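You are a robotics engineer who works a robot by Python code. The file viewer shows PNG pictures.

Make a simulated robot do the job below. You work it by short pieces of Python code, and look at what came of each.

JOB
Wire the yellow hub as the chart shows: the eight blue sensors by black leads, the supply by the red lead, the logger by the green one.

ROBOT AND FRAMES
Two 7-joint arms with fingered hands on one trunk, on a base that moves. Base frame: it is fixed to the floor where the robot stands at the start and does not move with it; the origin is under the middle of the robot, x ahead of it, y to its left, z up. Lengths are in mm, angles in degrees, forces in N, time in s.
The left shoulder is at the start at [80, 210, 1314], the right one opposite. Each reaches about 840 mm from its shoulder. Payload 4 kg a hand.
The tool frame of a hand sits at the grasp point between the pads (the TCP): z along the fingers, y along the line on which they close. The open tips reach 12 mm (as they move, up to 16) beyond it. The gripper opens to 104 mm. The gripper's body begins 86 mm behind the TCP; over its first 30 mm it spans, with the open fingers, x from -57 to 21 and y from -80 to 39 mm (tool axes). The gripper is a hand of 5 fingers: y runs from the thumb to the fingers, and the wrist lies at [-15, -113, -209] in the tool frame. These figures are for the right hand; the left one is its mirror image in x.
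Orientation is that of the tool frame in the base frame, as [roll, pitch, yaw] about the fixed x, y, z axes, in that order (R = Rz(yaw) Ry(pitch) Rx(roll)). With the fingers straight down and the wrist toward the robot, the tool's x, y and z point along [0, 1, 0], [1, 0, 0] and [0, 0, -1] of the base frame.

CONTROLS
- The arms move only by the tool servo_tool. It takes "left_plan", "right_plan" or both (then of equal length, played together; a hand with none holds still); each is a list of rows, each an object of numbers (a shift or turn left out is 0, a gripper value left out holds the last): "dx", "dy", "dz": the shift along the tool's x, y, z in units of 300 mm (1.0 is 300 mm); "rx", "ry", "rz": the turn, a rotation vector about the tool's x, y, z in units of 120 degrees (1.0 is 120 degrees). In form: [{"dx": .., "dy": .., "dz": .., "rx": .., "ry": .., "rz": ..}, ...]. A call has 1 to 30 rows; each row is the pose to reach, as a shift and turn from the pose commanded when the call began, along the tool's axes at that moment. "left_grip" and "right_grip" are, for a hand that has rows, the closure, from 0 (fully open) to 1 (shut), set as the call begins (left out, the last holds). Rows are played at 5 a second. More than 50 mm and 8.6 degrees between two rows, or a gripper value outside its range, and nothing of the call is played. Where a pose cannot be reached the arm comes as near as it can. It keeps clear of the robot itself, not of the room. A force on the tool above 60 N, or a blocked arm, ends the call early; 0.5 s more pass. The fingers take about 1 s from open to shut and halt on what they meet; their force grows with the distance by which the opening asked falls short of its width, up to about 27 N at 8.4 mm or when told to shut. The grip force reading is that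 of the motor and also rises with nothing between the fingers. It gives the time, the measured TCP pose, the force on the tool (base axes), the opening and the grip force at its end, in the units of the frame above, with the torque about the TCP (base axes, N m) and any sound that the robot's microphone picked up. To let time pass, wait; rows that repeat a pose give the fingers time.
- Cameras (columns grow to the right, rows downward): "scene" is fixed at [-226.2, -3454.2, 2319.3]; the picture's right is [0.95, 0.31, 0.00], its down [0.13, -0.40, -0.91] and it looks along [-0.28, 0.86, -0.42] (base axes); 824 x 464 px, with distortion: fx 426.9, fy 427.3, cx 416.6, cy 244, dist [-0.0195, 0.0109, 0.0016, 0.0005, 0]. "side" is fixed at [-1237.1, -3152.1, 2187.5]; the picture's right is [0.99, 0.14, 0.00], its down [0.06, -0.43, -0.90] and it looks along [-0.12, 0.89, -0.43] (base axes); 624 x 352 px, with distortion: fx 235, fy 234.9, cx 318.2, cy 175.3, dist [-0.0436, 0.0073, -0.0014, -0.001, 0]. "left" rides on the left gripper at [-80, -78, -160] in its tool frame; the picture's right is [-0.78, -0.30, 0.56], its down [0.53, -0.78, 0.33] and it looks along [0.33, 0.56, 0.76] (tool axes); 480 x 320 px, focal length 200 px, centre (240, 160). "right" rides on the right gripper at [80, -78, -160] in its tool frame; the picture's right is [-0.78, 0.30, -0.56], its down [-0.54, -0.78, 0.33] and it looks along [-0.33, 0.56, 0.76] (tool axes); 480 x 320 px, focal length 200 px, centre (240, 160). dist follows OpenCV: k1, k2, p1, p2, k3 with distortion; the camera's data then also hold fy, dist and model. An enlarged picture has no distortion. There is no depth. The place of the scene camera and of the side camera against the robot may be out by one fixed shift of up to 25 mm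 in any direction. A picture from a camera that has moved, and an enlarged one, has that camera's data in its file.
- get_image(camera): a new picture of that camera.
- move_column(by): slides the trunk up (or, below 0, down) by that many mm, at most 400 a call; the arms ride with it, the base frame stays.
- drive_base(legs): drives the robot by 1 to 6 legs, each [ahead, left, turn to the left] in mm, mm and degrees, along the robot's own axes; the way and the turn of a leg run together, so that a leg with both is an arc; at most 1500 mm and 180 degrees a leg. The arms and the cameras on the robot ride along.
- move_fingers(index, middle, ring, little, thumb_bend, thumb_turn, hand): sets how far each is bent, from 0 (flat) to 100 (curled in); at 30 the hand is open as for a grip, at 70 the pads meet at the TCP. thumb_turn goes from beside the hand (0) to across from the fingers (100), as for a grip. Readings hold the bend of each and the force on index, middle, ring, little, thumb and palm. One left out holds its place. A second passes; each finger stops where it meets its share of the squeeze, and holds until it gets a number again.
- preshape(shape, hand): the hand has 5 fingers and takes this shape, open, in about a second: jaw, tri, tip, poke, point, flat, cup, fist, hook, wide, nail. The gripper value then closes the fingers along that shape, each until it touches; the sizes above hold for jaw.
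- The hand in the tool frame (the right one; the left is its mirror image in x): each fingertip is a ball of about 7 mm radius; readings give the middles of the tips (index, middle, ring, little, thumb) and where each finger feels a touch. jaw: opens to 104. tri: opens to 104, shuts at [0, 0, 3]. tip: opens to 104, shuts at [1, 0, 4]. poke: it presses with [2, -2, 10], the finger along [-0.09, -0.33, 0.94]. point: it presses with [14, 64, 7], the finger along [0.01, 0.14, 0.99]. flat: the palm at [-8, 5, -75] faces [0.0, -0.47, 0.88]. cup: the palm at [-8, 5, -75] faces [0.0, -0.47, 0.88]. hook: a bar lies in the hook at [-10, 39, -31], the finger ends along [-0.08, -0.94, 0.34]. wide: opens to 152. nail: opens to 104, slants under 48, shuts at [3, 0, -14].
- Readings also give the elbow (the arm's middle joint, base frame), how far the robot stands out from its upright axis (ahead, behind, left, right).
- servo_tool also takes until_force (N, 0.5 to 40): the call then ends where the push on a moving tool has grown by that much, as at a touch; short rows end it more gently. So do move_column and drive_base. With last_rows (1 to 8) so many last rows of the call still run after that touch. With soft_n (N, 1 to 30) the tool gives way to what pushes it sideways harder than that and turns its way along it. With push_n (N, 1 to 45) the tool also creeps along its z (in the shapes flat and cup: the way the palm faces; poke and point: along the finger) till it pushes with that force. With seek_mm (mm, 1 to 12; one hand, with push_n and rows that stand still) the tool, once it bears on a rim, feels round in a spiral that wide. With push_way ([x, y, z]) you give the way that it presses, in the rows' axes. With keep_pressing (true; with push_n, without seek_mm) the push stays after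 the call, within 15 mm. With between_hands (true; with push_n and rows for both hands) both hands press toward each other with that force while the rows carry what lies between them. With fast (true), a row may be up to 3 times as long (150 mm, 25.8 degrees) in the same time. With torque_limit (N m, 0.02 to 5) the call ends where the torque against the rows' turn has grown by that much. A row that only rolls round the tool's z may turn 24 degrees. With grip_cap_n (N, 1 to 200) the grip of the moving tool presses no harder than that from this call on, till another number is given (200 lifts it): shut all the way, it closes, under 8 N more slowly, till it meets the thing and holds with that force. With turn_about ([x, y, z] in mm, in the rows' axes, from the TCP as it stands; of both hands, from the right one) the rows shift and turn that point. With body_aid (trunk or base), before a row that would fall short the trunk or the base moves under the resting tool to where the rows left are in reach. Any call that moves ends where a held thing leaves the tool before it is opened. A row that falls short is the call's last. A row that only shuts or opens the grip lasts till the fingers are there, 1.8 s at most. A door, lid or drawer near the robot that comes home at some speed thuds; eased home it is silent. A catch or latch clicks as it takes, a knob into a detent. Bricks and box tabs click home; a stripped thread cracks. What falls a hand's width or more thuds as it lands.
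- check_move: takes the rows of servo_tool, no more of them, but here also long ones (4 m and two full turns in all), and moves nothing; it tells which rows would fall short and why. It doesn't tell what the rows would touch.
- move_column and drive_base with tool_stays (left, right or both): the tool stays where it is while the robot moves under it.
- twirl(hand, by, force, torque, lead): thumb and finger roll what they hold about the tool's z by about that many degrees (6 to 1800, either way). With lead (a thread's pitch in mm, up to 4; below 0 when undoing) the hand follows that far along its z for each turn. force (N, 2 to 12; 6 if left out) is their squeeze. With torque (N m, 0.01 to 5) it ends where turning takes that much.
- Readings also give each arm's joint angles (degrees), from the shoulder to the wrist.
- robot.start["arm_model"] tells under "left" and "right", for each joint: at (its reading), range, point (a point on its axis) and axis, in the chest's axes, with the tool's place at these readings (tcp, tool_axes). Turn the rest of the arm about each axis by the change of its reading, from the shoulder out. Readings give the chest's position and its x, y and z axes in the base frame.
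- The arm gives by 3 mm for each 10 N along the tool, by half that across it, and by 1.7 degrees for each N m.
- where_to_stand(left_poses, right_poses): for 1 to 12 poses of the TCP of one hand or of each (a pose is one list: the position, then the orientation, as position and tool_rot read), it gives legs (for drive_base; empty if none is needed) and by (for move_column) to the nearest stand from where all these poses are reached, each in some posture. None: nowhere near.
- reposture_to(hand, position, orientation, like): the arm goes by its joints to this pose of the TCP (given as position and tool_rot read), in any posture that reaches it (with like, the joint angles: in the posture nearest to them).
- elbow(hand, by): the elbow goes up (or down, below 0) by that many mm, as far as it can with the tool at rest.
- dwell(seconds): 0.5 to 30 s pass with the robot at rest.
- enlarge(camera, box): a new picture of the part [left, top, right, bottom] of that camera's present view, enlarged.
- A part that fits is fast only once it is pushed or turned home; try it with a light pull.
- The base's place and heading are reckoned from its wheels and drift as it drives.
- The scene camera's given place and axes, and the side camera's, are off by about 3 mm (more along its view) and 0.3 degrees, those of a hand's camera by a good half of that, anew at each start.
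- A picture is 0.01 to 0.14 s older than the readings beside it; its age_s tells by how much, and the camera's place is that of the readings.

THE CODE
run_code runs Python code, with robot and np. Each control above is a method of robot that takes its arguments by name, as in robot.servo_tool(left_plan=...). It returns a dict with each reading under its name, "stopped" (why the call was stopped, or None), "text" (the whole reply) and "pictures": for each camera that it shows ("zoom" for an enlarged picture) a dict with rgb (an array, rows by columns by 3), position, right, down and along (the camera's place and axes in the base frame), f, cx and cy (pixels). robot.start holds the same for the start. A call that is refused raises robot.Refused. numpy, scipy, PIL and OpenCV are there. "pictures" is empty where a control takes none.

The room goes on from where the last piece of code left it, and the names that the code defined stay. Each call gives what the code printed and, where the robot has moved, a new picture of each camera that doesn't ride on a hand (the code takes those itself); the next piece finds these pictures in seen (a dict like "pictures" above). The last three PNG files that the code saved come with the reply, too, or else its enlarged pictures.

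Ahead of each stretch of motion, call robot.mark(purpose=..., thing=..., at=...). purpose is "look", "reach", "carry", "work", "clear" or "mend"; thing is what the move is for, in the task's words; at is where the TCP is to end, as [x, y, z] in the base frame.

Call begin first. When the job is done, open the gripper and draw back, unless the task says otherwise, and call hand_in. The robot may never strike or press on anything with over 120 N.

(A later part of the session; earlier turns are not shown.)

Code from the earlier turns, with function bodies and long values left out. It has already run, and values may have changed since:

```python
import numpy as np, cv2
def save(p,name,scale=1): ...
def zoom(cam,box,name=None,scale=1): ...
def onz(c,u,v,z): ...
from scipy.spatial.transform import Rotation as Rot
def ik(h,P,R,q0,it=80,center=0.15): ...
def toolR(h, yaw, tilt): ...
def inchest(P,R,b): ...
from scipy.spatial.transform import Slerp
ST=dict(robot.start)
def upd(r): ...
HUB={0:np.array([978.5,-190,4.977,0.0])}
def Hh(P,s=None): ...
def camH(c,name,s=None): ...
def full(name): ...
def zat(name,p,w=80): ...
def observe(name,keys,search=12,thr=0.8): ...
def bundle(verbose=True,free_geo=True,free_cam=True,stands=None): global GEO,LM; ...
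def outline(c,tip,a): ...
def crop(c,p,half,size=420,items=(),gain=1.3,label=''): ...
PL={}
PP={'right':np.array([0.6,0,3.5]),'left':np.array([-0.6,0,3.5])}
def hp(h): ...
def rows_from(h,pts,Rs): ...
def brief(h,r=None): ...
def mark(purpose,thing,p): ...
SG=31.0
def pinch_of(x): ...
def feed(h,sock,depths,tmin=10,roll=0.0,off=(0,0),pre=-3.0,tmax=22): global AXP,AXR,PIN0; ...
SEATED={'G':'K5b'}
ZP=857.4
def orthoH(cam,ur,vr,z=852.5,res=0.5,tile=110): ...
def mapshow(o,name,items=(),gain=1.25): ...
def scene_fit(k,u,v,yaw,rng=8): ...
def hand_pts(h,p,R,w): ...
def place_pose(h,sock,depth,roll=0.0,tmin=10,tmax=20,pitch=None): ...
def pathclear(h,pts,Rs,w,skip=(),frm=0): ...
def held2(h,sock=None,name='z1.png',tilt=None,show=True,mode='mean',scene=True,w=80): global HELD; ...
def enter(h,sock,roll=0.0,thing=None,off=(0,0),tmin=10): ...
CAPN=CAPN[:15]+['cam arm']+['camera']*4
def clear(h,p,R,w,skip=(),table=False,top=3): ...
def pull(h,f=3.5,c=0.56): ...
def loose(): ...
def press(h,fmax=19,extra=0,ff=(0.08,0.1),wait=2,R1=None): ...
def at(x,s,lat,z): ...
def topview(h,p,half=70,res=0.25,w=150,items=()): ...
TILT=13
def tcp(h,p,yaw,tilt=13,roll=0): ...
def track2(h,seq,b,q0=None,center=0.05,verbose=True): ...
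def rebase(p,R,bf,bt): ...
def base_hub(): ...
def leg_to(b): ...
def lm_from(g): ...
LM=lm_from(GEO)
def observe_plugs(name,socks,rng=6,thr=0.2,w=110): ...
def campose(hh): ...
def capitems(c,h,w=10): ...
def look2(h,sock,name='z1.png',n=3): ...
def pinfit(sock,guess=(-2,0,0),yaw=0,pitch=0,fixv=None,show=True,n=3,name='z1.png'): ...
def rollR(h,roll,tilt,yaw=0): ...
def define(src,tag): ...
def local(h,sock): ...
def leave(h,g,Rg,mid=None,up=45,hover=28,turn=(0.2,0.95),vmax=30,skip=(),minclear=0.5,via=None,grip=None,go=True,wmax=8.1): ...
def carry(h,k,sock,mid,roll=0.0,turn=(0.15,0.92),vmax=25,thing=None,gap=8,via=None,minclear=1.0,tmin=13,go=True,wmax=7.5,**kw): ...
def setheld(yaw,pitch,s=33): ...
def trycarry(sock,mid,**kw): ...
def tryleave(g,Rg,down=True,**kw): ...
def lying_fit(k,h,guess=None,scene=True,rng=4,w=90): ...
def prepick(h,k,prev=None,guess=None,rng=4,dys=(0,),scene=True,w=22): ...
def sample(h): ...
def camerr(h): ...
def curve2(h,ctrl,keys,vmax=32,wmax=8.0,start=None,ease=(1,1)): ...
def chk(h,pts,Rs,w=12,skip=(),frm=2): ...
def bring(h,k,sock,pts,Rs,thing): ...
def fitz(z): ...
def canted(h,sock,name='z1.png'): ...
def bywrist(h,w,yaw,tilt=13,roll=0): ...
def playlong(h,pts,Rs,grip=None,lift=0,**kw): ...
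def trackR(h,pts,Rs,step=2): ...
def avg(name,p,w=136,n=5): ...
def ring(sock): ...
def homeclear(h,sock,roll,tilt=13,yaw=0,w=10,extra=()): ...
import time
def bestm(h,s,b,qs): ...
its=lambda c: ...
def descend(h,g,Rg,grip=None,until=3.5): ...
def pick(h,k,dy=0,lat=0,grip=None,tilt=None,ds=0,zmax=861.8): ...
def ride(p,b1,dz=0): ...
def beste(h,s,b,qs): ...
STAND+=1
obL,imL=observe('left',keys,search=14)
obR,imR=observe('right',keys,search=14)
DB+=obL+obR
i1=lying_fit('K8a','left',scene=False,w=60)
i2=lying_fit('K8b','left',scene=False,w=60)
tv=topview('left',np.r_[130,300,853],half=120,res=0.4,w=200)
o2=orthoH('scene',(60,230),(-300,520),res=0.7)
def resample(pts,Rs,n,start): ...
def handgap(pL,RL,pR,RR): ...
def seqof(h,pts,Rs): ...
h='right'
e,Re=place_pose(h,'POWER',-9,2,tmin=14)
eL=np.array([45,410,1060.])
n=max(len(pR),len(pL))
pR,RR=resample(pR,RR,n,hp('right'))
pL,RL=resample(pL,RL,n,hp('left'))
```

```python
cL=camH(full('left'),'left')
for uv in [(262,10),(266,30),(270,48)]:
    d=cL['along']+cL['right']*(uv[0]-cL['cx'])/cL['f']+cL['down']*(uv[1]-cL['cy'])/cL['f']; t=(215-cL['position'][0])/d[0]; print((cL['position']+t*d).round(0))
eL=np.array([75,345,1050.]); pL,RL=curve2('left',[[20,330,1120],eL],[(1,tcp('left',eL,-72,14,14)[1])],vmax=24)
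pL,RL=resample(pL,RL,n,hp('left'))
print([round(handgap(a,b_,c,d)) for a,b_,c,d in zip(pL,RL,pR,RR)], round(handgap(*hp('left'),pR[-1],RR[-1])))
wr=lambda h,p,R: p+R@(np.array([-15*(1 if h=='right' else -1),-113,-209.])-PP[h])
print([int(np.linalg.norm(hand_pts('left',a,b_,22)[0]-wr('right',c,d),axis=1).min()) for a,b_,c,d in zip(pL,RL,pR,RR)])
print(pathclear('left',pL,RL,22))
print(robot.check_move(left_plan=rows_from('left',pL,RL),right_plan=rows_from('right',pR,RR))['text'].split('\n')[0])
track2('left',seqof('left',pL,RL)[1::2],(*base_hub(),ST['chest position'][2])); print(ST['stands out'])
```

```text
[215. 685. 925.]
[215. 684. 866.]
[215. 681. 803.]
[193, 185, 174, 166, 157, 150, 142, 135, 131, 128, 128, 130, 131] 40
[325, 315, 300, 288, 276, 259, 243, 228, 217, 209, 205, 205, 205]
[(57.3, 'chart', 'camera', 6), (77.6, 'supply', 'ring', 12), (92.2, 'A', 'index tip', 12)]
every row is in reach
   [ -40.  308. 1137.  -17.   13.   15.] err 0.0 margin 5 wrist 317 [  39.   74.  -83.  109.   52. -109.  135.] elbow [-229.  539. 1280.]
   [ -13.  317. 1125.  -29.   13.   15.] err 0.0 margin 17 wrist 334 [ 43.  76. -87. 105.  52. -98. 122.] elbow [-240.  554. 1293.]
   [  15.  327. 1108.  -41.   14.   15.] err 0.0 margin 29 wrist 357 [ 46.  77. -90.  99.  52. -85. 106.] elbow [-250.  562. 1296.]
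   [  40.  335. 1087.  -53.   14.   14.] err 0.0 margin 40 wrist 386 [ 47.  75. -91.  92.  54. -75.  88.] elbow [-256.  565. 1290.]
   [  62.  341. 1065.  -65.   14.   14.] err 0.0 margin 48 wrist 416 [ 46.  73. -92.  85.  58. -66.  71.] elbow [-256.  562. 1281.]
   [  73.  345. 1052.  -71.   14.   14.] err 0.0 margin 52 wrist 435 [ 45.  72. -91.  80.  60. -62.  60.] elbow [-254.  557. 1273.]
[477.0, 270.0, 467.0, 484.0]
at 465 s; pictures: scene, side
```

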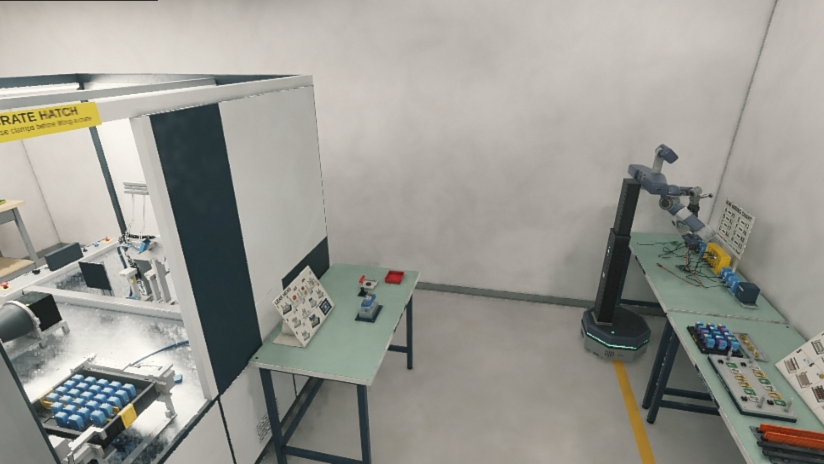

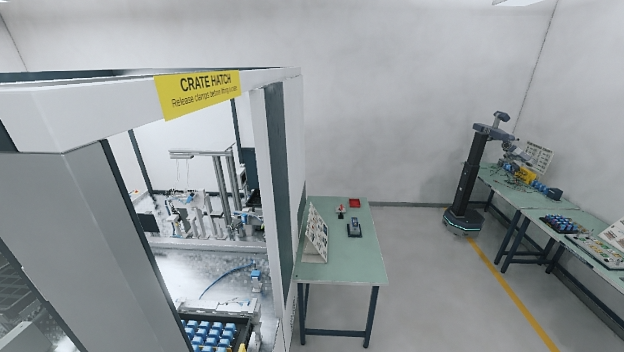

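```python
def both(pL,RL,pR,RR,**kw):
    rl,rr=rows_from('left',pL,RL),rows_from('right',pR,RR)
    c=robot.check_move(left_plan=rl,right_plan=rr)['text']
    if not c.startswith('every row'): raise RuntimeError(c.split('\n')[0])
    r=upd(robot.servo_tool(left_plan=rl,right_plan=rr,**kw)); brief('left',r); brief('right',r); return r
mark('carry','red lead plug to the hub\'s POWER socket',e+[18,0,0])
r=both(pL,RL,pR,RR); print(ST['stands out'])
h='right'; sample(h); sh=local(h,'POWER'); held2(h,'POWER',shift=sh)
o1=orthoH('scene',(-470,0),(-520,500),res=1.0); mapshow(o1,'z2.png',gain=1.5)
```

```text
left t=468.7 pinch [  75.   342.1 1050.5] yaw/tilt/roll [-68.3  13.4 -14. ] F [ 0.5 -0.4  0.3] T [-0.   -0.04  0.01] w 22.3 gf 0.1
   tips [-2.3, 18.6, -13.7] [-2.1, -19.3, -14.9] ff [0.0, 0.0, 0.1, 0.0, 0.0, 0.0] q [ 45  73 -91  79  61 -62  60] elbow [-253.  558. 1276.]
   >> right_touch: [[4.1, 6.6, -13.6], -, -, -, [3.3, -8.1, -15.3]] | left joints allow a turn about the tool's z of: [110.0, -100.0] | right joints allow a turn about the tool's z of: [40.0, -360.0]
right t=468.7 pinch [-41.  105.1 916.6] yaw/tilt/roll [ 4.5 14.3 -1.6] F [-0.5 -0.6  0.8] T [-0.01 -0.01  0.01] w 9.9 gf 5.4
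   tips [4.4, 12.1, -13.5] [3.3, -14.5, -15.2] ff [5.2, 0.0, 0.1, 0.0, 5.2, 0.0] q [  -3   54  -95   64   37 -103  169] elbow [-162.  -83. 1190.]
   >> right_touch: [[4.1, 6.6, -13.6], -, -, -, [3.3, -8.1, -15.3]] | left joints allow a turn about the tool's z of: [110.0, -100.0] | right joints allow a turn about the tool's z of: [40.0, -360.0]
[649.0, 270.0, 498.0, 280.0]
ledD [0.8 1. ] | right D [0.4 1.5] 0.29 | right X6 [0.3 1.1] 0.30 | right X3 [-0.2 -0.4] 0.26 | right X5 [-0.  2.] 0.28 | right X2 [0.2 4.4] 0.14 | 
local shift [-0.3 -1. ]
held: tip [ -7.  107.  918.2] yaw,pitch [ 4.9 -0.4] good 0.65 grip pt [-0.1 -1.9] s 34.9 in-hand yaw,pitch [-0.  14.7] scene: -1.8 along the ray (score 0.26) unused tip-socket [-7.   3.2 -1.3]
at 469 s; pictures: scene, side, z1.png, z2.png
```

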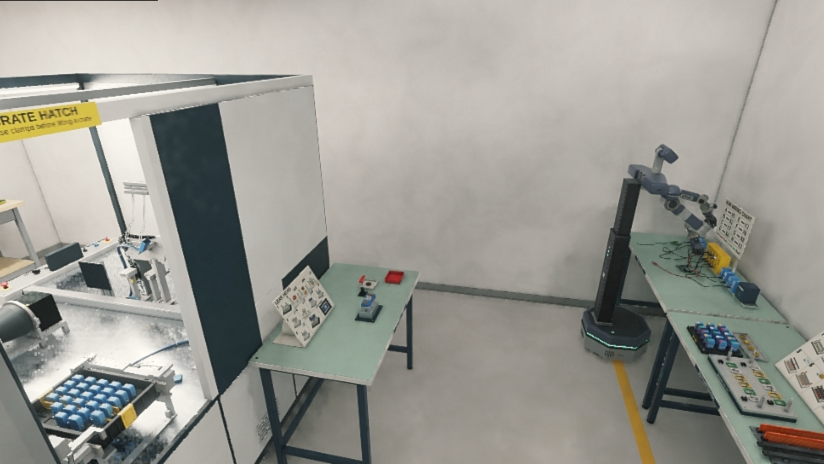

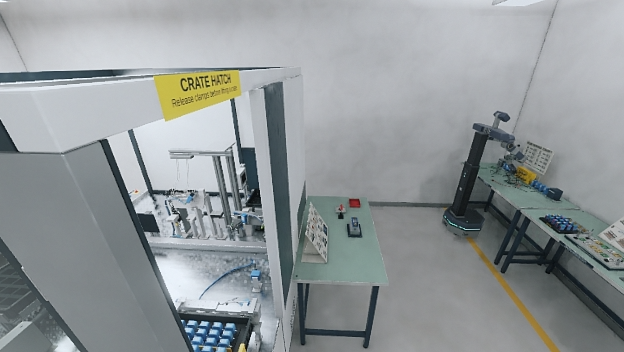

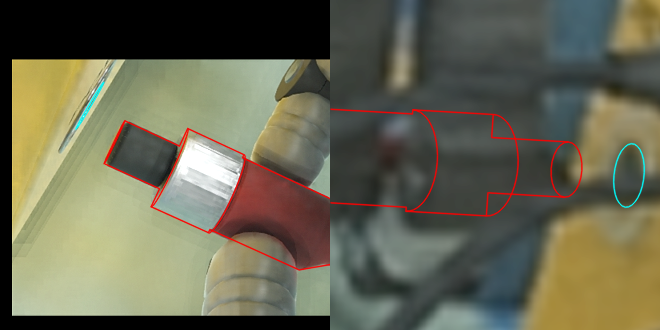

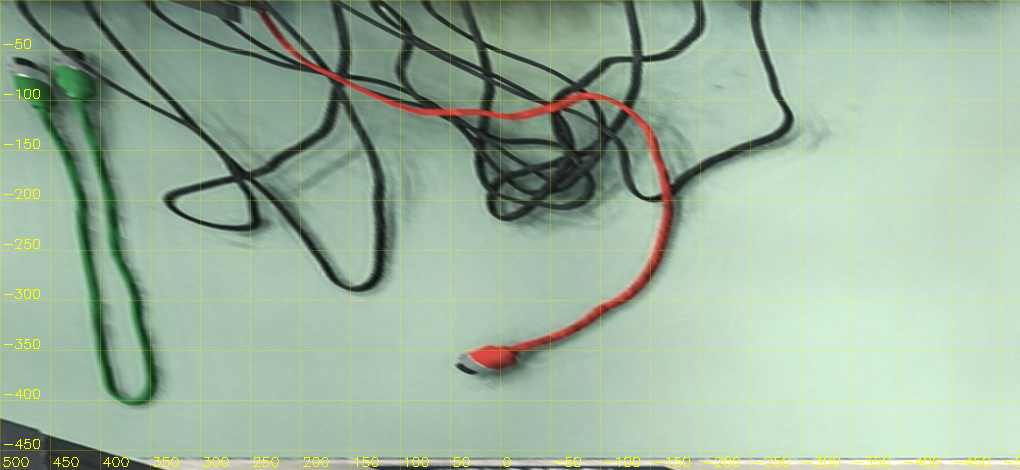

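```python
print(camerr(h))
p,R=hp(h); tip=p+R@(HELD['tip']-PP[h]); a=R@HELD['a']
zs=[zat('scene',tip,136) for i in range(6)]; cS=camH(zs[0],'scene'); cS['rgb']=np.mean([z['rgb'] for z in zs],0).astype(np.uint8)
th=np.linspace(0,2*np.pi,30); rg=lambda r_:(LM['POWER']+np.c_[0*th,r_*np.cos(th),r_*np.sin(th)],(0,255,255))
cR=camH(zat(h,LM['POWER']+[-8,0,0],60),h); cR['position']=cR['position']+sh
save(np.hstack([crop(cS,tip+[-4,0,0],24,480,gain=2.6),crop(cS,tip+[-4,0,0],24,480,outline(cS,tip,a)+[rg(4.8),rg(9)],gain=2.6),crop(cR,LM['POWER']+[-6,0,0],20,480,outline(cR,tip,a)+[rg(4.8),rg(9)])]),'z1.png')
ob,_=observe('right',['POWER','X1'],search=5)
print(cR['position'])
```

```text
[ 1.39739055 -1.97271047  0.04273645]
right POWER 0.65 [-2. -6.] | right X1 0.75 [-1.  -3.6] | 
[  -7.0470769   176.43497536 1078.34373771]
at 469 s; pictures: z1.png
```

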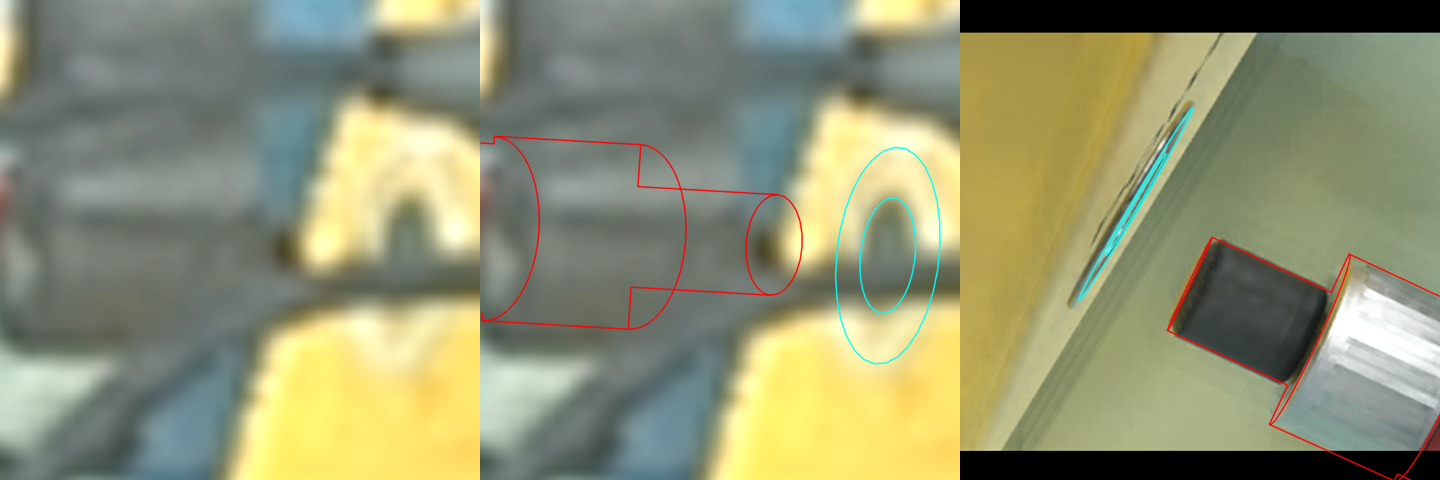

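```python
held2(h,'POWER',shift=sh+[-0.5,0,0],fixd=0.7,show=False)
pts,Rs=feed(h,'POWER',[-1,0.7,2.2,3.5,4.7,5.8,12,20],roll=2,pre=-2.5,tmin=13)
Rs[-1]=Rs[-2]=Rot.from_euler('z',-3,degrees=True).as_matrix()@Rs[-1]
txt=robot.check_move(right_plan=rows_from(h,pts,Rs))['text'].split('\n')[0]; print(txt)
if txt.startswith('every'):
    d=enter(h,'POWER',roll=2,tmin=13,thing='red lead plug into the POWER socket')
    look2(h,'POWER')
```

```text
held: tip [ -7.6 106.8 917.6] yaw,pitch [5.2 0.2] good 0.61 grip pt [ 0.4 -0.9] s 34.6 in-hand yaw,pitch [-0.3 14.2] scene: -1.0 along the ray (score 0.28) tip-socket [-7.6  3.  -1.9]
every row is in reach
clearance at home [(9.8, 'in X5', 'index mid'), (11.4, 'hub', 'thumb tip'), (16.6, 'in X2', 'index base')]
right t=471.1 pinch [-28.8 103.4 917.8] yaw/tilt/roll [-0.7 14.2 -2. ] F [-3.2 -1.1  0.2] T [ 0.02 -0.07  0.01] w 9.9 gf 12.9
   tips [3.4, 11.4, -13.8] [1.6, -12.6, -16.2] ff [9.3, 0.0, 0.0, 0.1, 8.9, 0.1] q [  -5   55  -91   60   38 -103  170] elbow [-162.  -73. 1193.]
   >> right_touch: [[3.2, 7.3, -14.3], -, -, -, [1.9, -7.6, -15.6]] | right joints allow a turn about the tool's z of: [30.0, -360.0]
depth 4.6 off axis [-1.8 -0.8]
at 471 s; pictures: scene, side, z1.png
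```

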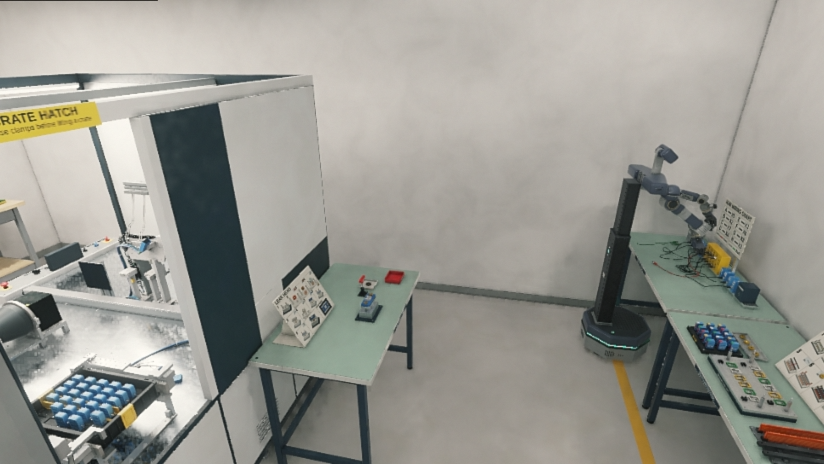

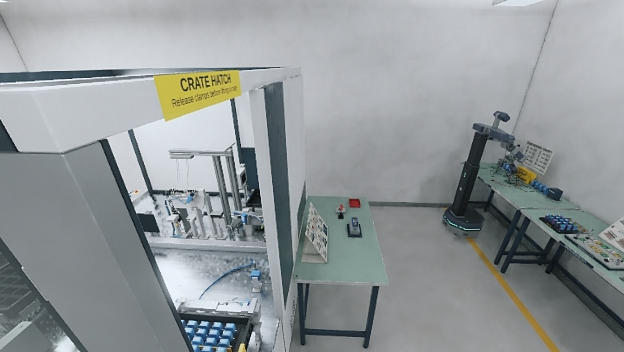

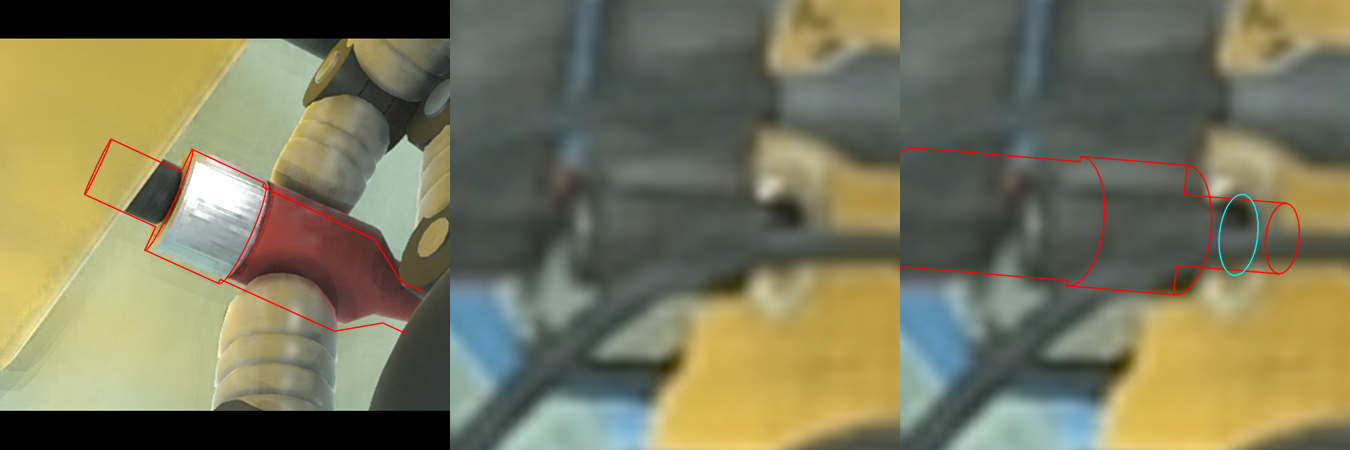

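```python
x=canted(h,'POWER')
p0,R0=hp(h)
R1=Rot.from_euler('z',-2,degrees=True).as_matrix()@R0
if x[0]>2:
    ok=press(h,fmax=19,extra=1,R1=R1)
    print(ok)
    if ok: f=pull(h)
    x=canted(h,'POWER')
```

```text
ledD [ 1.2 -0.6] | right D [ 1.1 -0.1] 0.29 | right X6 [-1.2 -0.4] 0.22 | right X3 [ 0.6 -1.4] 0.27 | right X5 [-0.6  0.6] 0.19 | right X2 [1.  0.4] 0.26 | 
local shift [-0.7  0.4]
depth, dv, yaw, pitch [3.6 1.  6.7 0.6] 0.21
right t=474.4 pinch [-20.  105.3 920.8] yaw/tilt/roll [-3.1 13.6 -2.1] F [-5.7 -1.1 -1.4] T [ 0.   -0.08 -0.05] w 8.0 gf 27.2
   tips [4.2, 11.4, -13.7] [2.0, -12.1, -15.6] ff [25.9, 0.1, 0.0, 0.0, 24.7, 0.0] q [  -7   55  -89   56   39 -103  169] elbow [-157.  -63. 1192.]
   >> right_touch: [[4.4, 7.5, -13.8], -, -, -, [2.0, -7.2, -15.8]] | right joints allow a turn about the tool's z of: [30.0, -360.0] | heard: snap | stopped in row 13 (right hand): the force on the tool changed by as much as was asked; the commanded pose now lies on the row's line, as far along as the tool got
depth 13.4 off axis [0.1 2.2]
True
pull: mean force [4.  0.9 0.3] moved [-1.1 -1.7 -0.5] depth 12.3 []
ledD [ 0.6 -0.2] | right D [0.4 0.4] 0.29 | right X6 [-0.8 -0.2] 0.04 | right X3 [-0.1 -1.1] 0.26 | right X5 [-1.9 -0.8] 0.00 | right X2 [0.5 0.9] 0.24 | 
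local shift [-0.4  0. ]
depth, dv, yaw, pitch [11.   0.9  5.1  0.8] 0.15
at 476 s; pictures: scene, side, z1.png
```

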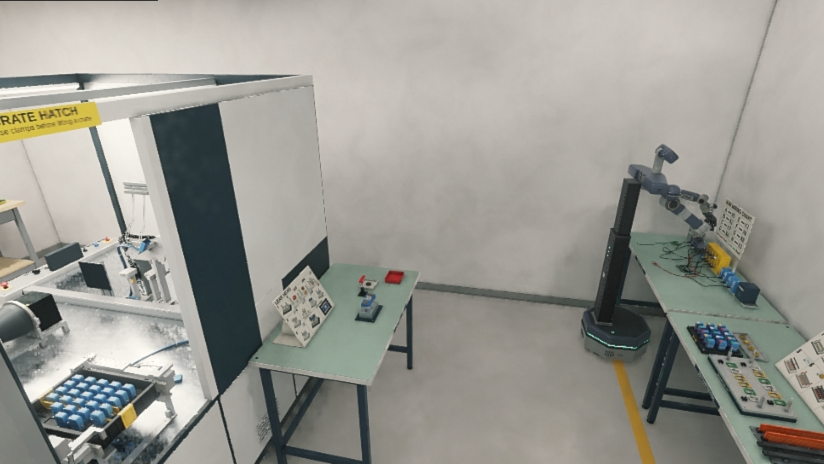

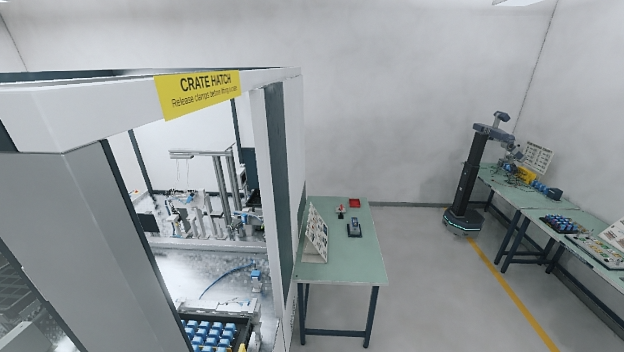

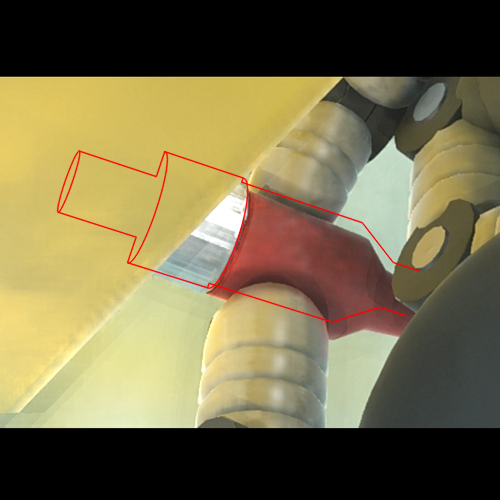

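```python
SEATED['POWER']='R2'
scene_fit('R1',-360,8,105,rng=12)
qA=[np.array([38,65,-122,115,28,-105,160.]),np.array([12,21,-48,83,-18,-106,124.]),np.array([30,50,-70,90,60,-90,-60.]),np.array([30,50,-70,90,110,-90,-130.]),np.array([30,50,-70,90,60,-60,30.])]
t0=time.time(); b0=base_hub()
for z in (1365,1460):
  b=(*b0,z)
  for hh,pp in (('left',(-358,2)),('right',(-350,140)),('right',(-350,0))):
    print(z,hh,pp,{yw:beste(hh,(*pp,857,yw,13,0),b,qA)[:2] for yw in ((20,50,80,105,130,160,190) if hh=='left' else (-20,-50,-80,-110,-140,160,130))})
print(time.time()-t0)
```

```text
R1 [-363.2    1.9  857.4  113.9    1. ] 0.47
1365 left (-358, 2) {20: (18, 559), 50: (21, 563), 80: (29, 546), 105: (37, 518), 130: (46, 482), 160: (54, 435), 190: (56, 398)}
1365 right (-350, 140) {-20: (22, 482), -50: (25, 485), -80: (30, 472), -110: (36, 444), -140: (29, 408), 160: (36, 346), 130: (30, 341)}
1365 right (-350, 0) {-20: (15, 390), -50: (17, 397), -80: (18, 395), -110: (14, 384), -140: (5, 368), 160: (8, 332), 130: (8, 324)}
1460 left (-358, 2) {20: (-112, 599), 50: (-146, 599), 80: (-70, 599), 105: (19, 582), 130: (37, 550), 160: (54, 510), 190: (48, 478)}
1460 right (-350, 140) {-20: (28, 550), -50: (31, 553), -80: (36, 541), -110: (43, 518), -140: (41, 487), 160: (41, 436), 130: (37, 432)}
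1460 right (-350, 0) {-20: (17, 472), -50: (22, 477), -80: (23, 476), -110: (16, 467), -140: (5, 453), 160: (4, 425), 130: (20, 419)}
12.12982439994812
at 476 s; pictures: 1936_zoom.png
```

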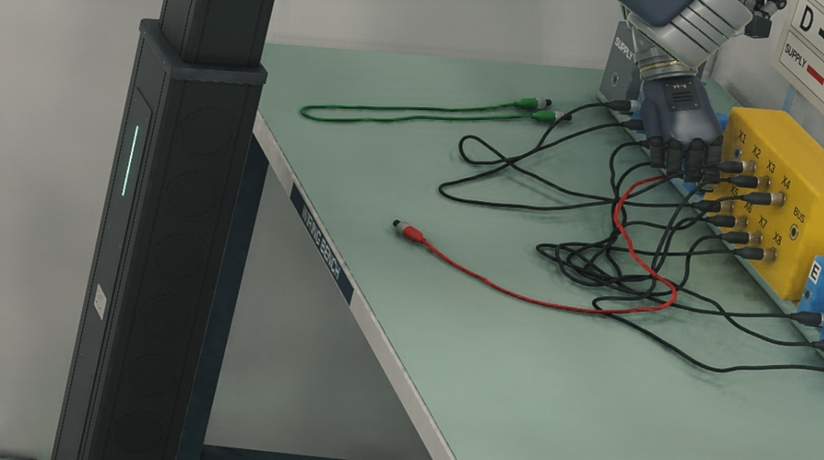

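```python
b=(*b0,1365)
def showq(h,s,b,qs):
    P1,R1=tcp(h,s[:3],*s[3:]); p,r=inchest(P1,R1,b); out=[]
    for q0 in qs:
        q,e,mg,pts=ik(h,p,r,q0,it=60)
        if e<1: out.append((int(mg),q.round(0).astype(int).tolist()))
    return out
for yw in (20,60,114): print('left',yw,showq('left',(-358,2,857,yw,13,0),b,qA))
for yw in (-20,-60,-90): print('right',yw,showq('right',(-350,140,857,yw,13,0),b,qA))
print('left: SUPPLY -> R1 turning ccw'); 
track2('left',[(-40,450,904,0,13,5),(-150,350,1000,10,13,0),(-260,200,980,40,13,0),(-340,60,930,80,13,0),(-360,0,857,114,13,0)],b,q0=showq('left',(-40,450,904,0,13,5),b,qA)[0][1])
print('right: BUS -> front turning cw')
track2('right',[(-40,-104,949,0,13,30),(-200,-30,1000,-10,13,0),(-300,80,950,-40,13,0),(-350,140,857,-60,13,0),(-350,140,857,-90,13,0)],b,q0=showq('right',(-40,-104,949,0,13,30),b,qA)[0][1]);
```

```text
left 20 [(18, [-65, 54, -95, 35, 82, -96, -144]), (18, [-65, 54, -96, 35, 83, -96, -144])]
left 60 [(23, [-54, 51, -84, 35, 87, -92, -120]), (23, [-54, 51, -85, 35, 88, -91, -120])]
left 114 [(39, [-25, 37, -77, 58, 78, -76, -81]), (40, [-25, 38, -80, 58, 81, -74, -81]), (41, [-25, 39, -81, 58, 82, -74, -81])]
right -20 [(22, [-38, 52, -110, 66, 80, -92, -128]), (22, [-38, 52, -111, 66, 81, -92, -128]), (5, [55, -51, -70, 66, -81, -92, 167])]
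right -60 [(26, [-22, 45, -101, 65, 82, -89, -109]), (26, [-22, 46, -102, 65, 83, -88, -109])]
right -90 [(30, [-4, 37, -98, 71, 77, -84, -93]), (32, [-4, 38, -99, 71, 79, -83, -93]), (32, [-4, 38, -99, 71, 79, -83, -93])]
left: SUPPLY -> R1 turning ccw
   [-40 450 904   0  13   5] err 0.0 margin 27 wrist 422 [ 59.  26. -83.  83.  -8. -87. 114.] elbow [-384.  455. 1095.]
   [-150  350 1000   10   13    0] err 10.4 margin 0 wrist 313 [  57.    2.  -85.  109.  -40. -115.  112.] elbow [-439.  347. 1065.]
   [-260  200  980   40   13    0] err 216.1 margin 0 wrist 356 [ -52.   15.  -12.  100.  -12. -115.  172.] elbow [-383.  287. 1071.]
   [-340   60  930   80   13    0] err 82.7 margin 0 wrist 466 [-102.   71.  120.   71.  -84.  -95.  172.] elbow [-486.   48. 1279.]
   [-360    0  857  114   13    0] err 168.6 margin 0 wrist 500 [-87.  74. 144.  60. -86. -71. 172.] elbow [-405.   37. 1297.]
right: BUS -> front turning cw
   [ -40 -104  949    0   13   30] err 0.0 margin 23 wrist 361 [ 70.  32. -90.  98.  21. -92. 123.] elbow [-359. -243. 1110.]
   [-200  -30 1000  -10   13    0] err 112.7 margin 0 wrist 296 [  67.    3. -115.  113.  -35. -115.  135.] elbow [-407. -119. 1066.]
   [-300   80  950  -40   13    0] err 0.0 margin 6 wrist 395 [  59.  -51.  -76.   90.  -76. -108.  157.] elbow [-550.   94. 1179.]
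   [-350  140  857  -60   13    0] err 51.2 margin 0 wrist 482 [ 73. -58. -60.  66. -79. -91. 172.] elbow [-508.  149. 1216.]
   [-350  140  857  -90   13    0] err 79.6 margin 0 wrist 463 [ 88. -66. -45.  71. -81. -81. 172.] elbow [-444.  187. 1256.]
at 476 s; pictures: none, as the robot has not moved
```

```python
for r_ in (0,10,15,20,25): print(r_,homeclear('left','LOGGER',r_))
qL=[np.array([36,72,-80,109,51,-110,141.]),np.array([30,30,-60,90,10,-100,130.]),np.array([0,40,-70,60,20,-100,150.])]
for bxy in [(-525,-235,-15),(-500,-250,-15),(-500,-250,-25),(-480,-260,-20),(-480,-260,-30),(-500,-200,-25)]:
    print(bxy,{z:beste('left',(-10,-450,904,0,13,15),(*bxy,z),qL)[:2] for z in (1280,1365)})
print('Ga',beste('left',(-90,425,857,40,13,0),(*b0,1365),qL))
i1=lying_fit('Ga','left',scene=True,w=60) if zat('left',PL['Ga'][:3]) is not None else None
print(PL['Ga'],PL['Gb'])
save(cv2.resize(full('left')['rgb'],(960,640)),'z1.png')
z=zoom('scene',[560,215,824,420]); save(z['rgb'],'z2.png')
```

```text
0 ([(10.1, 'logger', 'thumb tip'), (27.1, 'H', 'index base')], [(10.1, 'logger', 'thumb tip')])
10 ([(10.1, 'logger', 'thumb tip'), (24.8, 'H', 'index base')], [(10.1, 'logger', 'thumb tip')])
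15 ([(10.1, 'logger', 'thumb tip'), (22.6, 'in H', 'index base')], [(10.1, 'logger', 'thumb tip')])
20 ([(10.1, 'logger', 'thumb tip'), (21.1, 'in H', 'index base')], [(10.1, 'logger', 'thumb tip')])
25 ([(10.1, 'logger', 'thumb tip'), (20.7, 'in H', 'index base')], [(10.1, 'logger', 'thumb tip')])
(-525, -235, -15) {1280: (16, 584), 1365: (-115, 599)}
(-500, -250, -15) {1280: (11, 558), 1365: (12, 589)}
(-500, -250, -25) {1280: (5, 522), 1365: (16, 555)}
(-480, -260, -20) {1280: (5, 522), 1365: (15, 555)}
(-480, -260, -30) {1280: (2, 486), 1365: (14, 521)}
(-500, -200, -25) {1280: (11, 563), 1365: (8, 594)}
Ga (13, 486, 347)
Ga first fit [-84.3 423.9 857.5  37.3   0.9] 0.05 | hand camera [-84.1 424.  857.4  37.3   0. ] good 0.10
[-84.30607929 423.8812232  857.45037906  37.3222475    0.        ] [-91.96627476 470.57817838 857.4002783   12.34434404   1.03209029]
at 476 s; pictures: z1.png, z2.png
```

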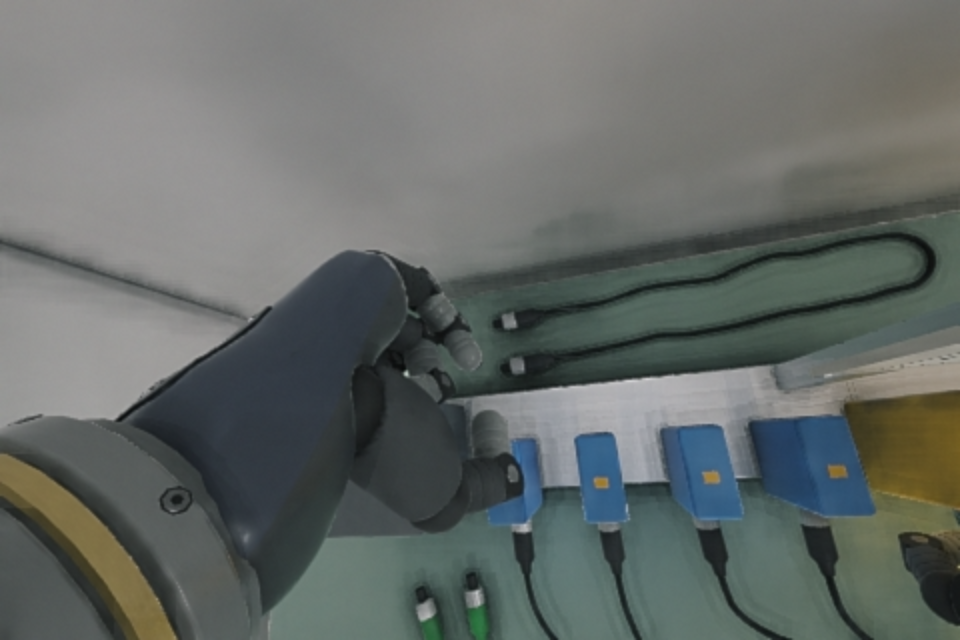

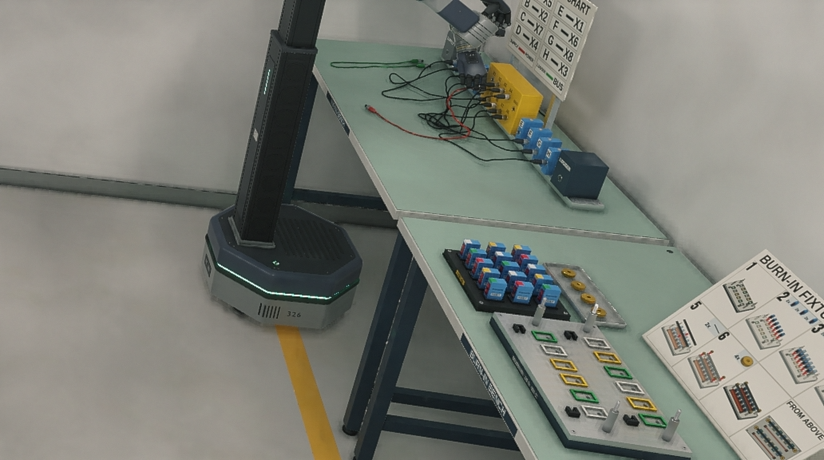

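```python
PL['Ga']=np.array([-84,425.5,857.4,15,0.]); PL['Gb']=np.array([-92,468,857.4,12,0.])
scene_fit('Ga',-84,425.5,15,rng=3); scene_fit('Gb',-92,468,12,rng=3)
p0,R0=hp('right'); eR=np.array([-110,-290,1070.])
pR,RR=curve2('right',[p0-R0[:,2]*110,[-90,60,1060],[-110,-120,1080],eR],[(0.18,None),(0.95,toolR('right',62,13))],vmax=34)
pR=[p0,p0]+pR; RR=[R0,R0]+RR
x=PL['Ga']; g=pinch_of(x); Rg=toolR('left',x[3]+25,TILT)
pL,RL=curve2('left',[[0,400,1060],g+[-10,5,130],g+[0,0,29]],[(0.05,None),(0.9,Rg)],vmax=28)
print(len(pR),len(pL)); n=max(len(pR),len(pL)+3)
l0=hp('left'); pL,RL=[l0[0]]*(n-len(pL))+pL,[l0[1]]*(n-len(RL))+RL; pR,RR=pR+[pR[-1]]*(n-len(pR)),RR+[RR[-1]]*(n-len(RR))
print([round(handgap(a,b_,c,d)) for a,b_,c,d in zip(pL,RL,pR,RR)])
print(pathclear('right',pR,RR,22,skip=('in POWER',),frm=2),pathclear('left',pL,RL,22,skip=('Ga',)))
print(robot.check_move(left_plan=rows_from('left',pL,RL),right_plan=rows_from('right',pR,RR))['text'].split('\n')[0])
track2('left',seqof('left',pL,RL)[4::2],(*base_hub(),ST['chest position'][2])); track2('right',seqof('right',pR,RR)[3::3],(*base_hub(),ST['chest position'][2]));
```

```text
Ga [-82.7 425.9 857.4  36.7   1.5] 0.07
Gb [-89.4 455.1 857.4  17.6   1.3] 0.41
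20 22
[119, 119, 122, 121, 117, 119, 140, 163, 189, 220, 250, 266, 287, 314, 346, 378, 411, 439, 460, 473, 484, 500, 507, 511, 512]
[(2.4, 'in X2', 'index base', 3), (12.3, 'in X5', 'index mid', 2), (13.6, 'hub', 'thumb tip', 2)] [(19.9, 'Gb', 'index tip', 24), (20.0, 'in A', 'thumb base', 24), (32.8, 'A', 'wrist', 24)]
every row is in reach
   [  55.  359. 1051.  -71.   14.   14.] err 0.0 margin 52 wrist 419 [ 50.  72. -92.  84.  60. -63.  60.] elbow [-273.  570. 1272.]
   [  22.  379. 1045.  -56.   14.   12.] err 0.0 margin 46 wrist 378 [ 57.  68. -95.  94.  47. -69.  80.] elbow [-305.  581. 1256.]
   [   2.  389. 1037.  -40.   14.   11.] err 0.0 margin 36 wrist 357 [ 58.  64. -96. 100.  36. -78.  98.] elbow [-315.  576. 1236.]
   [ -15.  396. 1028.  -25.   14.    9.] err 0.0 margin 26 wrist 350 [ 57.  59. -96. 101.  28. -89. 114.] elbow [-314.  563. 1214.]
   [ -29.  403. 1017.   -9.   13.    7.] err 0.0 margin 15 wrist 356 [ 53.  54. -94. 100.  23. -99. 127.] elbow [-309.  544. 1192.]
   [ -43.  408. 1006.    7.   13.    6.] err 0.0 margin 6 wrist 373 [  49.   49.  -90.   96.   18. -109.  138.] elbow [-304.  520. 1169.]
   [-55. 413. 992.  22.  13.   4.] err 6.6 margin 0 wrist 397 [  44.   44.  -84.   90.   15. -115.  147.] elbow [-300.  493. 1148.]
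   [-67. 417. 975.  38.  13.   3.] err 32.0 margin 0 wrist 426 [  38.   41.  -77.   82.   15. -115.  158.] elbow [-294.  471. 1136.]
   [-79. 421. 950.  53.  13.   1.] err 38.9 margin 0 wrist 460 [  33.   39.  -70.   72.   18. -115.  170.] elbow [-289.  454. 1130.]
   [-88. 423. 905.  62.  13.  -0.] err 12.8 margin 0 wrist 493 [  28.   35.  -62.   62.   14. -115.  172.] elbow [-294.  430. 1116.]
   [-88. 422. 886.  62.  13.  -0.] err 2.1 margin 0 wrist 505 [  25.   34.  -58.   58.   11. -114.  172.] elbow [-296.  420. 1111.]
   [-30. 101. 950.  -3.  14.   2.] err 0.0 margin 1 wrist 490 [  -4.   55.  -87.   63.   37. -109.  170.] elbow [-156.  -77. 1195.]
   [ -64.   58. 1025.   -1.   14.    2.] err 35.2 margin 0 wrist 404 [   9.   60.  -91.   88.   42. -115.  172.] elbow [-146. -135. 1216.]
   [ -89.  -28. 1057.   16.   14.    2.] err 0.0 margin 1 wrist 293 [  31.   71. -107.  114.   43. -114.  165.] elbow [-159. -241. 1274.]
   [-102. -115. 1069.   39.   13.    1.] err 0.0 margin 16 wrist 215 [  63.   82. -121.  130.   28.  -89.  139.] elbow [-264. -355. 1334.]
   [-108. -210. 1072.   58.   13.    0.] err 0.0 margin 13 wrist 228 [  93.   96. -126.  128.   24.  -45.  108.] elbow [-417. -387. 1412.]
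   [-110. -285. 1070.   62.   13.    0.] err 0.0 margin 7 wrist 278 [  99.  104. -129.  117.   31.  -23.   96.] elbow [-448. -375. 1451.]
   [-110. -290. 1070.   62.   13.    0.] err 0.0 margin 7 wrist 282 [ 100.  104. -130.  116.   32.  -22.   95.] elbow [-449. -374. 1452.]
   [-110. -290. 1070.   62.   13.    0.] err 0.0 margin 6 wrist 282 [ 100.  104. -129.  116.   33.  -22.   94.] elbow [-451. -374. 1450.]
at 476 s; pictures: scene, side, 1942_zoom.png, 1943_zoom.png
```

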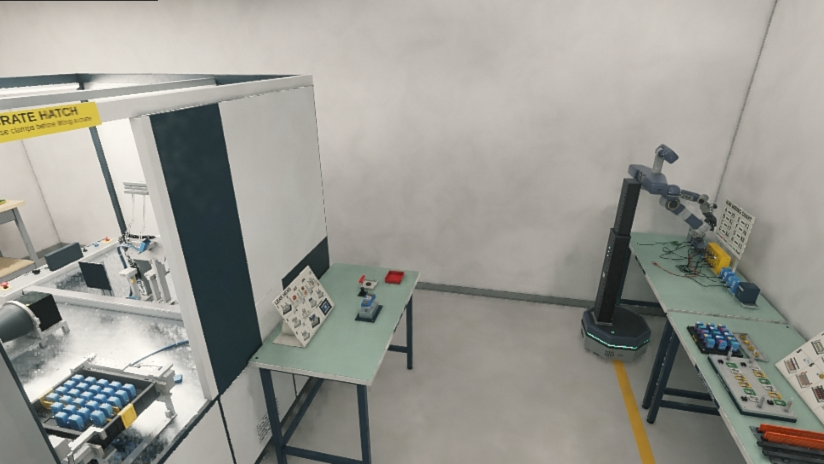

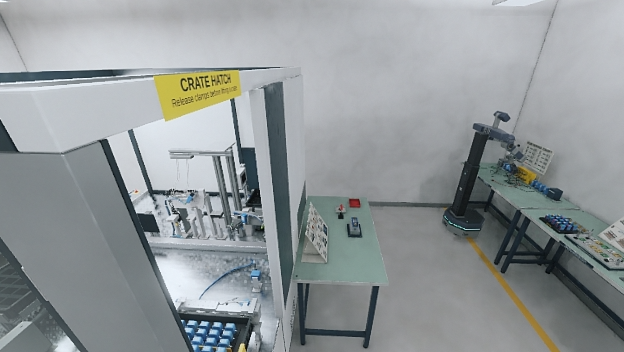

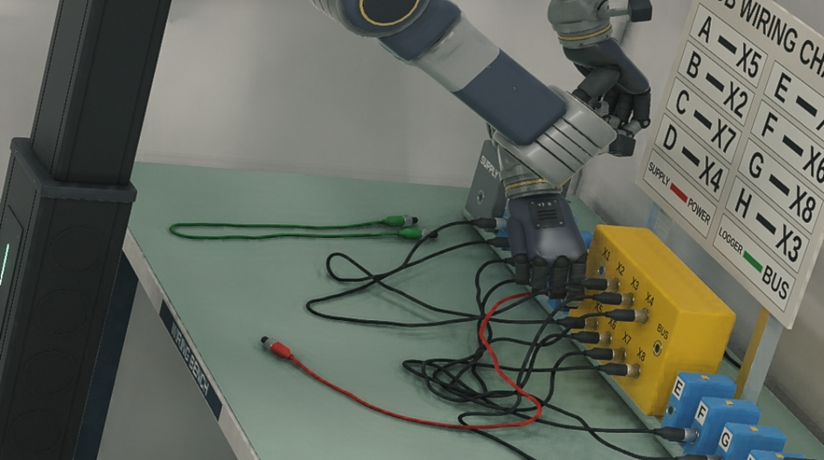

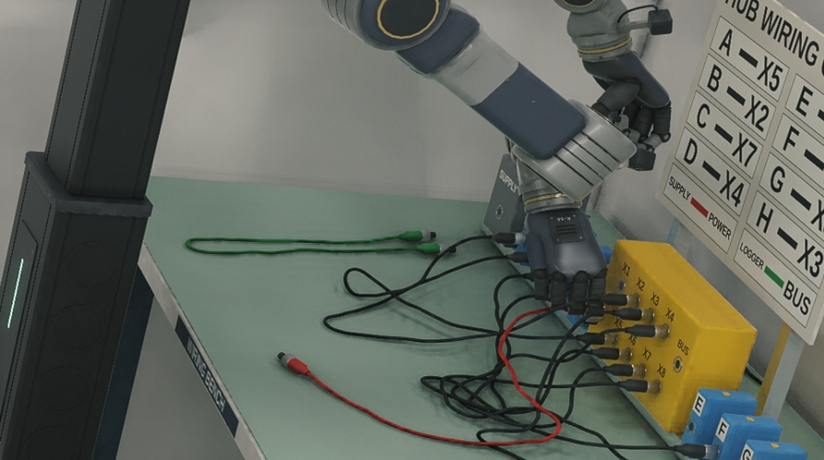

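```python
tv=topview('left',np.r_[-70,440,ZP],half=60,res=0.2,w=110); save(tv,'z1.png')
cL=camH(full('left'),'left')
print([onz(cL,u_/2,v_/2,ZP).round(1) for u_,v_ in ((421,587),(426,612),(472,572),(475,598))])
```

```text
[array([-64.3, 463.4, 857.4]), array([-82.8, 459.6, 857.4]), array([-52.7, 416.2, 857.4]), array([-71.8, 415.1, 857.4])]
at 476 s; pictures: z1.png
```

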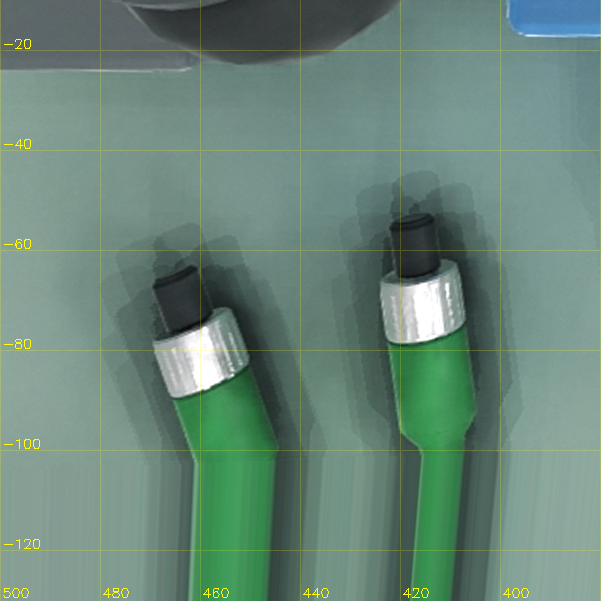

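```python
i1=lying_fit('Ga','left',guess=(-77,415,7),rng=3,w=70); i2=lying_fit('Gb','left',guess=(-88,457,19),rng=3,w=70)
save(np.hstack([i1,i2]),'z1.png')
x=PL['Ga']; g=pinch_of(x)
for dy in (15,20,25,30): print(dy,[clear('left',at(x,SG,l,ZP),toolR('left',x[3]+dy,TILT),22,skip=('Ga',))[:2] for l in (0,-2)])
p0,R0=hp('right'); eR=np.array([-100,-300,1020.])
pR,RR=curve2('right',[p0-R0[:,2]*100+[0,14,0],[-75,80,1050],[-100,-120,1030],eR],[(0.15,None),(0.9,toolR('right',55,13))],vmax=34)
pR=[p0,p0+[0,1.5,0]]+pR; RR=[R0,R0]+RR
Rg=toolR('left',x[3]+25,TILT)
pL,RL=curve2('left',[[0,385,1060],g+[-10,5,130],g+[0,0,29]],[(0.05,None),(0.9,Rg)],vmax=28)
print(len(pR),len(pL)); n=max(len(pR),len(pL)+2)
l0=hp('left'); pL,RL=[l0[0]]*(n-len(pL))+pL,[l0[1]]*(n-len(RL))+RL; pR,RR=pR+[pR[-1]]*(n-len(pR)),RR+[RR[-1]]*(n-len(RR))
print([round(handgap(a,b_,c,d)) for a,b_,c,d in zip(pL,RL,pR,RR)])
print(pathclear('right',pR,RR,22,skip=('in POWER',),frm=2),pathclear('left',pL,RL,22,skip=('Ga',)))
print(robot.check_move(left_plan=rows_from('left',pL,RL),right_plan=rows_from('right',pR,RR))['text'].split('\n')[0])
track2('left',seqof('left',pL,RL)[3::3],(*base_hub(),ST['chest position'][2])); track2('right',seqof('right',pR,RR)[3::3],(*base_hub(),ST['chest position'][2]));
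```

```text
Ga first fit [-78.6 414.5 857.    7.4   0.8] 0.28 | hand camera [-78.6 414.3 857.4   7.5   0.9] good 0.99
Gb first fit [-88.6 457.1 857.   19.5  -0.5] 0.34 | hand camera [-88.4 456.9 857.4  19.4   0. ] good 0.89
15 [[(-9.5, 'Gb', 'index mid'), (-6.6, 'in A', 'thumb base')], [(-8.5, 'in A', 'thumb base'), (-8.2, 'Gb', 'index mid')]]
20 [[(-8.8, 'Gb', 'index mid'), (-6.0, 'in A', 'thumb base')], [(-8.0, 'in A', 'thumb base'), (-7.2, 'Gb', 'index mid')]]
25 [[(-6.7, 'Gb', 'index mid'), (-5.1, 'in A', 'thumb base')], [(-7.1, 'in A', 'thumb base'), (-4.9, 'Gb', 'index mid')]]
30 [[(-4.1, 'Gb', 'index mid'), (-3.9, 'in A', 'thumb base')], [(-5.9, 'in A', 'thumb base'), (-2.4, 'Gb', 'index mid')]]
19 19
[119, 118, 119, 113, 100, 109, 138, 163, 194, 228, 258, 280, 305, 334, 365, 397, 425, 446, 456, 458, 459]
[(6.3, 'in X2', 'index base', 3), (13.3, 'in X5', 'index mid', 2), (13.7, 'hub', 'thumb tip', 2)] [(4.5, 'in A', 'thumb mid', 20), (16.3, 'Gb', 'index mid', 20), (33.7, 'supply', 'index mid', 10)]
every row is in reach
   [  54.  356. 1051.  -71.   14.   14.] err 0.0 margin 52 wrist 418 [ 50.  72. -92.  84.  60. -63.  61.] elbow [-272.  570. 1272.]
   [   4.  379. 1037.  -50.   14.   11.] err 0.0 margin 42 wrist 359 [ 59.  66. -97.  99.  40. -72.  89.] elbow [-316.  581. 1244.]
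   [ -25.  391. 1020.  -27.   13.    8.] err 0.0 margin 27 wrist 341 [ 59.  58. -99. 103.  25. -88. 113.] elbow [-324.  564. 1209.]
   [-49. 401. 997.  -5.  13.   5.] err 0.0 margin 12 wrist 355 [  54.   49.  -97.  100.   15. -103.  130.] elbow [-321.  530. 1169.]
   [-70. 409. 966.  18.  13.   2.] err 0.0 margin 1 wrist 395 [  47.   38.  -88.   90.    7. -114.  143.] elbow [-323.  484. 1130.]
   [-85. 414. 904.  32.  13.   0.] err 0.0 margin 3 wrist 449 [  39.   30.  -77.   76.    1. -111.  152.] elbow [-333.  442. 1104.]
   [-30. 105. 951.  -3.  14.   2.] err 0.0 margin 1 wrist 491 [  -5.   55.  -87.   63.   38. -109.  170.] elbow [-155.  -74. 1196.]
   [ -64.   50. 1020.    2.   14.    2.] err 28.0 margin 0 wrist 398 [  11.   59.  -93.   89.   40. -115.  172.] elbow [-150. -145. 1212.]
   [ -83.  -48. 1031.   21.   14.    1.] err 0.0 margin 6 wrist 292 [  40.   66. -112.  114.   32. -109.  156.] elbow [-190. -268. 1251.]
   [ -94. -149. 1029.   44.   13.    0.] err 0.0 margin 18 wrist 241 [  73.   79. -128.  125.   17.  -75.  130.] elbow [-316. -374. 1320.]
   [ -99. -250. 1023.   55.   13.    0.] err 0.0 margin 13 wrist 277 [  94.   90. -132.  117.   16.  -40.  110.] elbow [-419. -390. 1379.]
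   [-100. -300. 1020.   55.   13.    0.] err 0.0 margin 9 wrist 307 [  97.   93. -132.  111.   20.  -29.  105.] elbow [-436. -387. 1396.]
at 476 s; pictures: scene, side, z1.png
```

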